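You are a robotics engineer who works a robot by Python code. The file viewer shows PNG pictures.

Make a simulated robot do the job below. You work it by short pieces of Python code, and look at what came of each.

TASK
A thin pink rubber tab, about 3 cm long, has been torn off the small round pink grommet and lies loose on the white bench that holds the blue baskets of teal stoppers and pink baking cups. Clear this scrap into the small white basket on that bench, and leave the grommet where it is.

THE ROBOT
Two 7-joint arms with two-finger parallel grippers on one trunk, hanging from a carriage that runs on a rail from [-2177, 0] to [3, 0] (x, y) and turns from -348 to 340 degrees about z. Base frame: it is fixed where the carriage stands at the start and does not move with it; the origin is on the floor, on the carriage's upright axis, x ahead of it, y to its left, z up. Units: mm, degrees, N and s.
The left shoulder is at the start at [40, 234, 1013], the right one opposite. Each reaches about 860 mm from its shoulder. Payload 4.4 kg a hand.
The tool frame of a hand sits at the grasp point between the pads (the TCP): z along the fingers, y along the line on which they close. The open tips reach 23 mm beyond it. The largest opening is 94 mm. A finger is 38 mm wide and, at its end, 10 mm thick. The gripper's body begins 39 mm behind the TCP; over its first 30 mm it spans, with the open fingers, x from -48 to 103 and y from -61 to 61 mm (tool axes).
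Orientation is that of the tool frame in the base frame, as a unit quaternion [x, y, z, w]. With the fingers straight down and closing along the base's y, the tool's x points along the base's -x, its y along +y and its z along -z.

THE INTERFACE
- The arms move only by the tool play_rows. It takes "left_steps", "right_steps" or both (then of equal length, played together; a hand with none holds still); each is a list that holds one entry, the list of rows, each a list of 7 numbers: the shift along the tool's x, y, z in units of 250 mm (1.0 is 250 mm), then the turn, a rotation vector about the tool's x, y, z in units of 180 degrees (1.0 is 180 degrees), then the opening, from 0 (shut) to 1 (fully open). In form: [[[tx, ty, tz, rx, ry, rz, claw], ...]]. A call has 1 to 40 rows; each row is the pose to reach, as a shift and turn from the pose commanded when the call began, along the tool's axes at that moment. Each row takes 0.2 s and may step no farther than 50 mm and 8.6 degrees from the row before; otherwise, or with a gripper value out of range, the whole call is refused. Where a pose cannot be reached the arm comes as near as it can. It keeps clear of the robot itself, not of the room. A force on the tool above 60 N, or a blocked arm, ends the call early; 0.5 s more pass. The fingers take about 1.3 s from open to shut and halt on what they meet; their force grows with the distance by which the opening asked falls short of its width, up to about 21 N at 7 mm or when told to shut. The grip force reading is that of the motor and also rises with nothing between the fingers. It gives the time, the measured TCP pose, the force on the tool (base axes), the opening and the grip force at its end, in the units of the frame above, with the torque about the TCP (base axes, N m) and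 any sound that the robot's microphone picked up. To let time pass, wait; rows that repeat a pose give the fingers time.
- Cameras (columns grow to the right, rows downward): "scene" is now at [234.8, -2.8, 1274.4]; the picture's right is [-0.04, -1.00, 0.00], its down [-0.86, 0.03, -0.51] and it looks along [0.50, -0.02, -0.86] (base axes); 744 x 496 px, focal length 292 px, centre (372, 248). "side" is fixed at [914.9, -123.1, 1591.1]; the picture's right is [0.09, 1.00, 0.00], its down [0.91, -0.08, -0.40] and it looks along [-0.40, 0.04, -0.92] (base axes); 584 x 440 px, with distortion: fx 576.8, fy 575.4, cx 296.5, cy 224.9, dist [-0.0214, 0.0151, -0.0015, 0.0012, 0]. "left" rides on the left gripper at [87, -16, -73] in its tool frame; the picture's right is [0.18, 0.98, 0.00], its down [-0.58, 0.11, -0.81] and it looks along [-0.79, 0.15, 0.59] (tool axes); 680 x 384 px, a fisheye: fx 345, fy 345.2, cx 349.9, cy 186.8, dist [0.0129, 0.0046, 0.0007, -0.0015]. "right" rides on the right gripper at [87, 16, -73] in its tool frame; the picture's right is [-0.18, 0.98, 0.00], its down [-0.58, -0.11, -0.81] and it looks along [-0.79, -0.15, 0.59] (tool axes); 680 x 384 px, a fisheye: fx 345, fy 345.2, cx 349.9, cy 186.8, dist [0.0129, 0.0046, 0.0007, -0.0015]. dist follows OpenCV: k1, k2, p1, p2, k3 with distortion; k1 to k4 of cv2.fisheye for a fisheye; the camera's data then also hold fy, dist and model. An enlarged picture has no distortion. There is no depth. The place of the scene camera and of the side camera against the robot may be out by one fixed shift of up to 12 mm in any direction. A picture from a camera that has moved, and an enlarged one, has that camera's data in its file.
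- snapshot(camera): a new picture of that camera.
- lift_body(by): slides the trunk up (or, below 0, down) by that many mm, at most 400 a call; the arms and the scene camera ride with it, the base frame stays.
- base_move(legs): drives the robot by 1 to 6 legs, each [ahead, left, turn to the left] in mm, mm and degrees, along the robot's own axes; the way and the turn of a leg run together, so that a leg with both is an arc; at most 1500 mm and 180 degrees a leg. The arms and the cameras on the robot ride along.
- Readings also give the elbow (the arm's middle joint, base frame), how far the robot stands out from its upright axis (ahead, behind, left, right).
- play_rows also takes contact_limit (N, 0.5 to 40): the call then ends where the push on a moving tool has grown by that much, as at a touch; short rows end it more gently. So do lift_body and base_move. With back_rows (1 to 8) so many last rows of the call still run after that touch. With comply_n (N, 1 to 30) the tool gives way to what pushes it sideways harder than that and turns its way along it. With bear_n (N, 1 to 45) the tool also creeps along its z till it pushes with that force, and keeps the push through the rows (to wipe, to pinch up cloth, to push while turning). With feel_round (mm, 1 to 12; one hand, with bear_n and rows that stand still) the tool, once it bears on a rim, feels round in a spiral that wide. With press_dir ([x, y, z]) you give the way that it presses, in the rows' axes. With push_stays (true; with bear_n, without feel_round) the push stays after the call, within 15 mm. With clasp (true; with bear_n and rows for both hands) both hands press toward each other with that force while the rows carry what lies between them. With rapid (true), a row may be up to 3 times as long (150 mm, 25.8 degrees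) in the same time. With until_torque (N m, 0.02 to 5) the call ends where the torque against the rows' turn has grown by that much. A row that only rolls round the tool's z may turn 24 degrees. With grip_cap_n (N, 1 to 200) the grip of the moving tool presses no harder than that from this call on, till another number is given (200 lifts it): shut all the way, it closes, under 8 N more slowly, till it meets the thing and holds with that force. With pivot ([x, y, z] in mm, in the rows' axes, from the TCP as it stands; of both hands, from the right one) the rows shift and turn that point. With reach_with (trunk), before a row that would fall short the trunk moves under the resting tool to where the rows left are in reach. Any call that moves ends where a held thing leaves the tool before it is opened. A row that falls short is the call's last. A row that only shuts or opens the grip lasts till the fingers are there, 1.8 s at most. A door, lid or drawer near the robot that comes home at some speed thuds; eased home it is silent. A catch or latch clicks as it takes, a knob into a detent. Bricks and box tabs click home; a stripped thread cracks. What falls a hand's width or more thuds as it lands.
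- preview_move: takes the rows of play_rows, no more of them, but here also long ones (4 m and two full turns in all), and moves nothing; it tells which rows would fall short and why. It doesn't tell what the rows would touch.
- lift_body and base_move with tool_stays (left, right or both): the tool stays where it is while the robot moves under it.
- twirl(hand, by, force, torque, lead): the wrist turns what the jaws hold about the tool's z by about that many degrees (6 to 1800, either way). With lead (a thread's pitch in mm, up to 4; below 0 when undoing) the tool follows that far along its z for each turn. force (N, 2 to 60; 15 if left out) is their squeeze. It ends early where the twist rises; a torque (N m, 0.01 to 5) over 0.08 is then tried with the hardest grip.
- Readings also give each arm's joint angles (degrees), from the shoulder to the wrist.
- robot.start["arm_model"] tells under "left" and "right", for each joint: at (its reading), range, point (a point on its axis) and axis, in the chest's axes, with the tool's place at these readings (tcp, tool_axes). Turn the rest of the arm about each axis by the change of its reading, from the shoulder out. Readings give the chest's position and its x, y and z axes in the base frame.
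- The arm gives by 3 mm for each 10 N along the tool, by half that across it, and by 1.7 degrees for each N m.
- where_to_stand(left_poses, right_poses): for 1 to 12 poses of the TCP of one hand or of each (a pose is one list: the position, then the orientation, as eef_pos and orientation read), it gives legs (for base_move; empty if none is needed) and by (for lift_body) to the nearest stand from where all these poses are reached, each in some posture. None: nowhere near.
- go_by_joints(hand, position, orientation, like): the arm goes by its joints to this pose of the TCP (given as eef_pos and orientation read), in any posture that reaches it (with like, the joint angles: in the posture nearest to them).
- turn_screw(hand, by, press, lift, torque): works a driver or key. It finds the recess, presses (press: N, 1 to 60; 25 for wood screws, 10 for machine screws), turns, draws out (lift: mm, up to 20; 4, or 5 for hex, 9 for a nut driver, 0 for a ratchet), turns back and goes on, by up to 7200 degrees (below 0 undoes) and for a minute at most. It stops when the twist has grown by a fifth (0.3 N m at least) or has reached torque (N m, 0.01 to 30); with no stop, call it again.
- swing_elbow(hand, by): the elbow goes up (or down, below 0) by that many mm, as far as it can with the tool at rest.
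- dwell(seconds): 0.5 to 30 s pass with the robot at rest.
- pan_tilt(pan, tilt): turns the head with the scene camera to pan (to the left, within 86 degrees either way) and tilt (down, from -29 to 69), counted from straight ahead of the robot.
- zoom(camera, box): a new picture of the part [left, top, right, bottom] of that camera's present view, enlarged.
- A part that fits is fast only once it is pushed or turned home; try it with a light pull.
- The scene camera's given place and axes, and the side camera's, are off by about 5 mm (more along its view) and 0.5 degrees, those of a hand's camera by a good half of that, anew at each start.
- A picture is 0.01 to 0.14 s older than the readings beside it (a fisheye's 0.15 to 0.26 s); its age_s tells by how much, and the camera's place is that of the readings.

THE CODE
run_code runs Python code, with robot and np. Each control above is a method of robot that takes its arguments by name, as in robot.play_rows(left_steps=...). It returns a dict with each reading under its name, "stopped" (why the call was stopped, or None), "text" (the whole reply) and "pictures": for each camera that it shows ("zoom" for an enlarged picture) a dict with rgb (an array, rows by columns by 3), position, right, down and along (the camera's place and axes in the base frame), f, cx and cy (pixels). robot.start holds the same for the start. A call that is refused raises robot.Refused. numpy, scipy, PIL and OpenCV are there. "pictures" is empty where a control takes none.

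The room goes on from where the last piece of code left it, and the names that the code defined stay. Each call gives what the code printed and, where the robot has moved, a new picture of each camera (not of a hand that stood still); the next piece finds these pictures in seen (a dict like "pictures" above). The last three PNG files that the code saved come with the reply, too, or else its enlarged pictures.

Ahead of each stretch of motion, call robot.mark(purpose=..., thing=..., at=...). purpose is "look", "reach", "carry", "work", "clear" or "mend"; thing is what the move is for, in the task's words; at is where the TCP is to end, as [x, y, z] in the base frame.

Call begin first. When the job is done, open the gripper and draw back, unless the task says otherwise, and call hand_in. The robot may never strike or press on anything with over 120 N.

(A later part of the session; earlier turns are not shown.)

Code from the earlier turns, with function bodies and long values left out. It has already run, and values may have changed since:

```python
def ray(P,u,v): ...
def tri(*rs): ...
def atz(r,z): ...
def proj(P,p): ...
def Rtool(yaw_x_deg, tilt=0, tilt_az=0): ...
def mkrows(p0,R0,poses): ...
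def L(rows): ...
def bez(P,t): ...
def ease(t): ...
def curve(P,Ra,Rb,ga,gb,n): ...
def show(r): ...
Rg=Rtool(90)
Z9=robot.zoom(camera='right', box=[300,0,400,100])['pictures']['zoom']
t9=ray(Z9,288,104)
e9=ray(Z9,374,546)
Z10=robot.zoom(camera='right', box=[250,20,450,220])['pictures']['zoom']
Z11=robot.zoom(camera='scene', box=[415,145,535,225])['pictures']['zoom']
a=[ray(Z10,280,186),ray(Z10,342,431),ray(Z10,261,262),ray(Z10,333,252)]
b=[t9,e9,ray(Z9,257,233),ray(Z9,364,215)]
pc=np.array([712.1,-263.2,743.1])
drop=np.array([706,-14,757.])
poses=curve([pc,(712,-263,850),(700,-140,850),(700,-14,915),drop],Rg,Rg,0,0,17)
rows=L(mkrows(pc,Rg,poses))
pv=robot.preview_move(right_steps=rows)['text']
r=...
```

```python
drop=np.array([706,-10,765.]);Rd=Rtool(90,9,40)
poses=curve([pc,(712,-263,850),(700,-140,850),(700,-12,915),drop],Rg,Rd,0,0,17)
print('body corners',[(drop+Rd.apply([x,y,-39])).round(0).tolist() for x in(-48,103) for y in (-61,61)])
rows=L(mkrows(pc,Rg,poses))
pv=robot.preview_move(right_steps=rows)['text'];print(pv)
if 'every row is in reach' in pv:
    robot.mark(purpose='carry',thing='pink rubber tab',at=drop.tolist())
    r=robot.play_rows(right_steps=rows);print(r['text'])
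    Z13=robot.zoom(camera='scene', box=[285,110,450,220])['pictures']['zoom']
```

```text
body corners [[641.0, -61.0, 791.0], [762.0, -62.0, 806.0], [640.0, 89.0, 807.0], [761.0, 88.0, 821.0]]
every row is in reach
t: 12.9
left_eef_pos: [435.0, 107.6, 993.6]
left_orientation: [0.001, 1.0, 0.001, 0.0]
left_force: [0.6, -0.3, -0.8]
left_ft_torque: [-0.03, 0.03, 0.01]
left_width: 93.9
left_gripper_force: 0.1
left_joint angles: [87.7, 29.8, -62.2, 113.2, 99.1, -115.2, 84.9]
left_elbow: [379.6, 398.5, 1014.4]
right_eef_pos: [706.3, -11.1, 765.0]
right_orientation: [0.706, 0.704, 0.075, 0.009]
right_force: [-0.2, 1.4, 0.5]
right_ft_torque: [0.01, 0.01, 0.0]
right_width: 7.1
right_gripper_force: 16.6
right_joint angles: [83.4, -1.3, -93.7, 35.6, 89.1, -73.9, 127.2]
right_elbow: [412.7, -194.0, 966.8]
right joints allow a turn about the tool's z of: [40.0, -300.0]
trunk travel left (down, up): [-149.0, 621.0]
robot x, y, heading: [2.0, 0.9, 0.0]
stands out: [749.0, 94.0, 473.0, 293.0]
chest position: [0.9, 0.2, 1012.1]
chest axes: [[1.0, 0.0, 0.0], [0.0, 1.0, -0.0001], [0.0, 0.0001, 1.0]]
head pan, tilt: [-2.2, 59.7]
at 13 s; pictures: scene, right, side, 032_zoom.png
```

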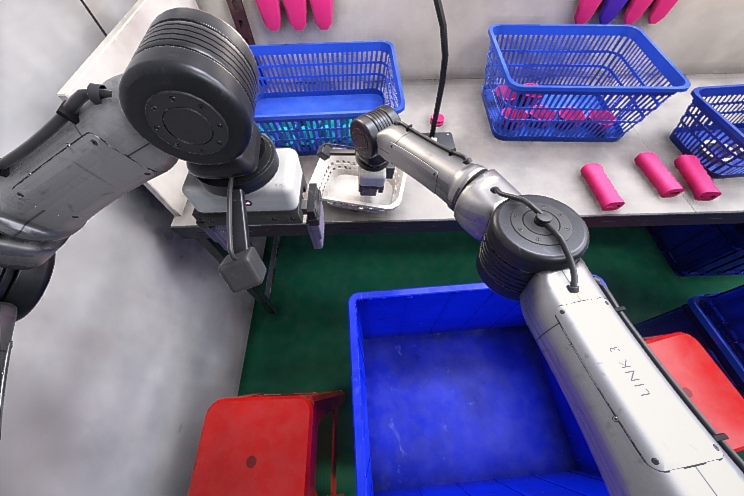

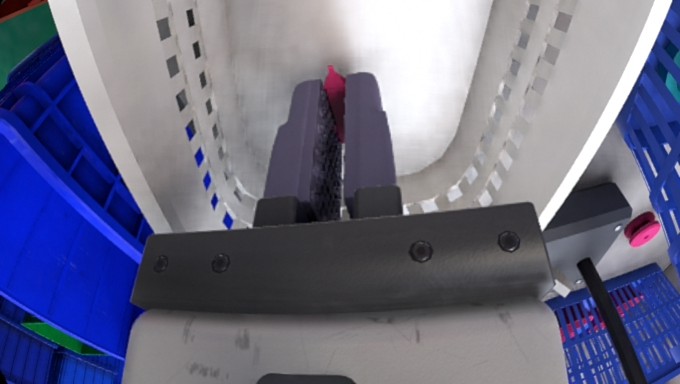

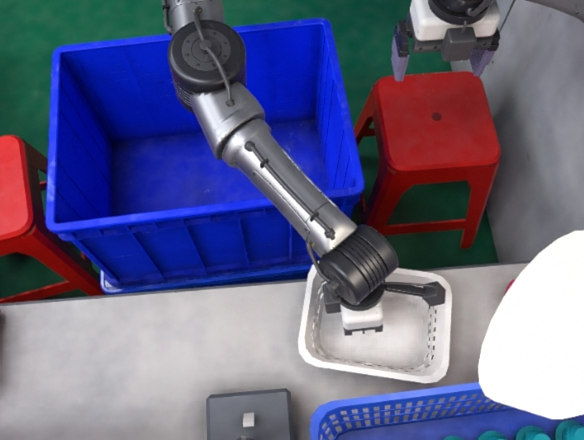

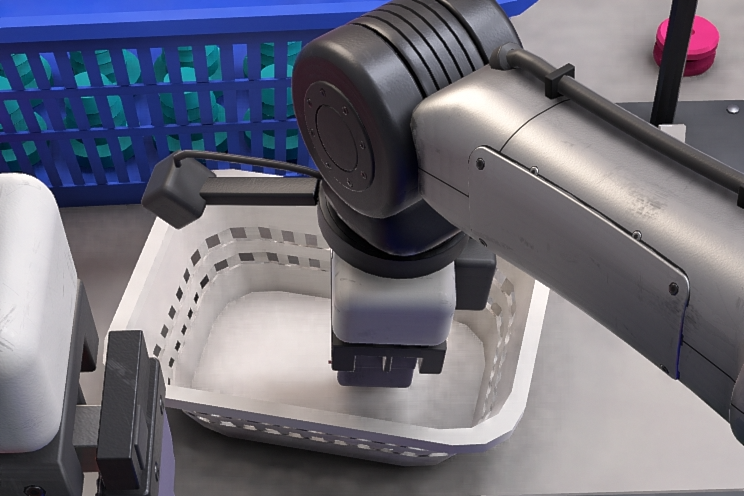

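```python
out=np.array([600,-170,910.])
poses=[(drop,Rd,.35)]+curve([drop,(702,-13,880),(670,-60,905),out],Rd,Rg,.35,.35,12)
poses=[(p,R,g if p[2]<825 else 1.0) for p,R,g in poses]
rows=L(mkrows(drop,Rd,poses))
pv=robot.preview_move(right_steps=rows)['text'];print(pv)
if 'every row is in reach' in pv:
    robot.mark(purpose='clear',thing='pink rubber tab',at=out.tolist())
    r=robot.play_rows(right_steps=rows);print(r['text'])
    robot.zoom(camera='scene', box=[300,90,510,230]);robot.zoom(camera='side', box=[280,245,480,395])
```

```text
every row is in reach
t: 16.3
left_eef_pos: [435.0, 107.5, 993.6]
left_orientation: [0.001, 1.0, 0.001, 0.0]
left_force: [0.2, 0.3, -0.2]
left_ft_torque: [-0.01, -0.02, 0.0]
left_width: 93.9
left_gripper_force: 0.0
left_joint angles: [87.6, 29.8, -62.2, 113.2, 99.1, -115.2, 84.9]
left_elbow: [379.6, 398.5, 1014.4]
right_eef_pos: [600.7, -170.6, 910.6]
right_orientation: [0.707, 0.707, 0.001, 0.0]
right_force: [0.1, 1.6, 0.3]
right_ft_torque: [0.03, 0.05, 0.0]
right_width: 93.8
right_gripper_force: 0.0
right_joint angles: [97.7, 31.8, -92.5, 83.2, 96.2, -92.2, 141.5]
right_elbow: [372.7, -405.8, 1053.8]
right joints allow a turn about the tool's z of: [30.0, -310.0]
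trunk travel left (down, up): [-149.0, 621.0]
robot x, y, heading: [2.0, 0.9, 0.0]
stands out: [660.0, 94.0, 473.0, 477.0]
chest position: [0.9, 0.2, 1012.2]
chest axes: [[1.0, 0.0, 0.0], [0.0, 1.0, -0.0001], [0.0, 0.0001, 1.0]]
head pan, tilt: [-2.2, 59.7]
at 16 s; pictures: scene, right, side, 036_zoom.png, 037_zoom.png
```

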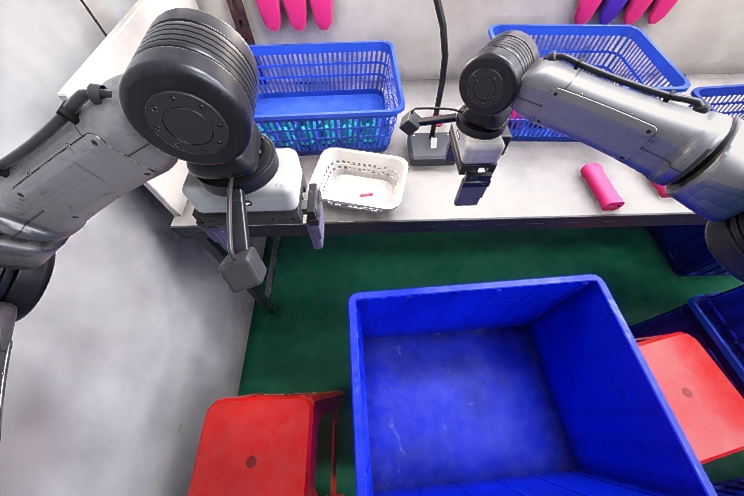

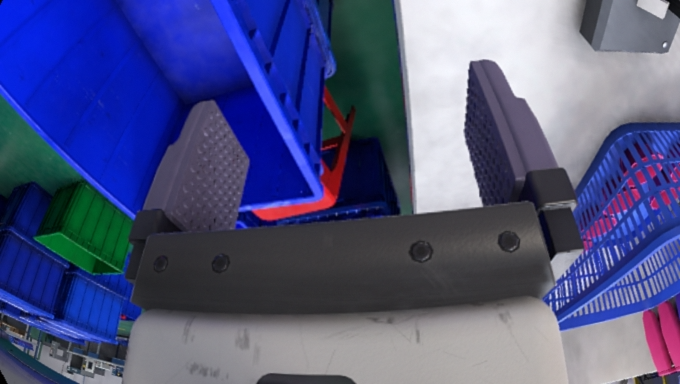

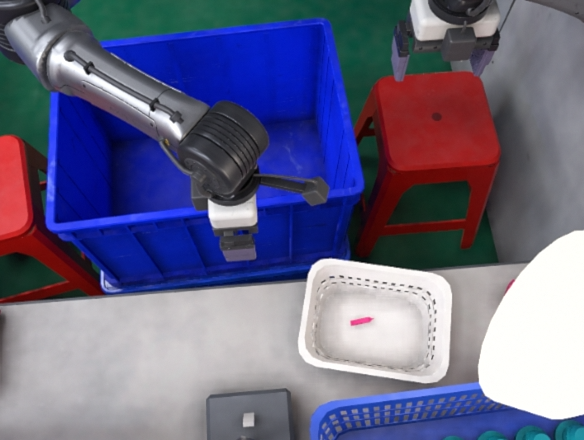

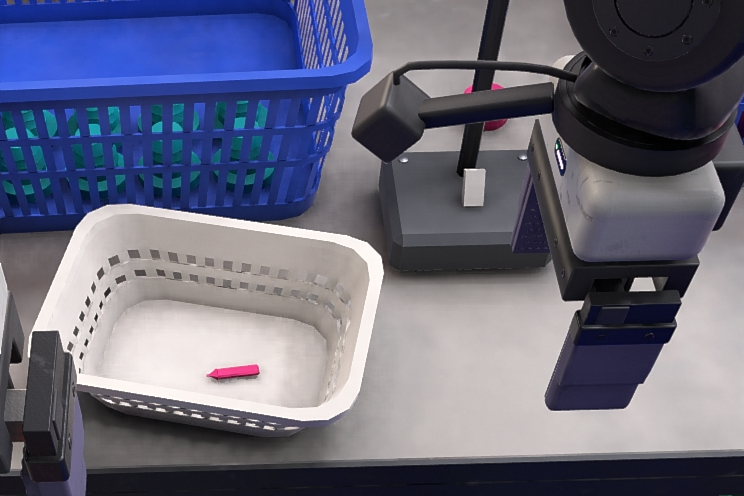

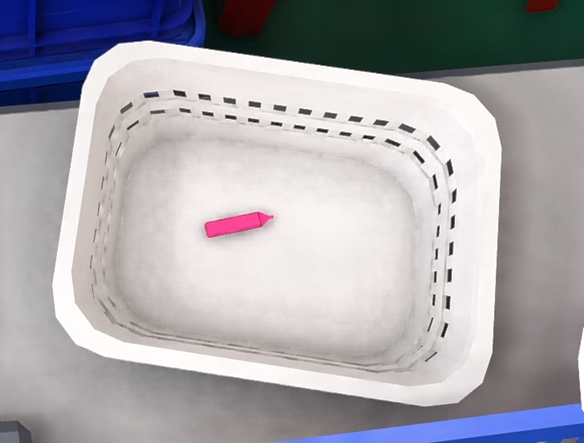

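Request:
hand_in()

```text
Handed in.
```

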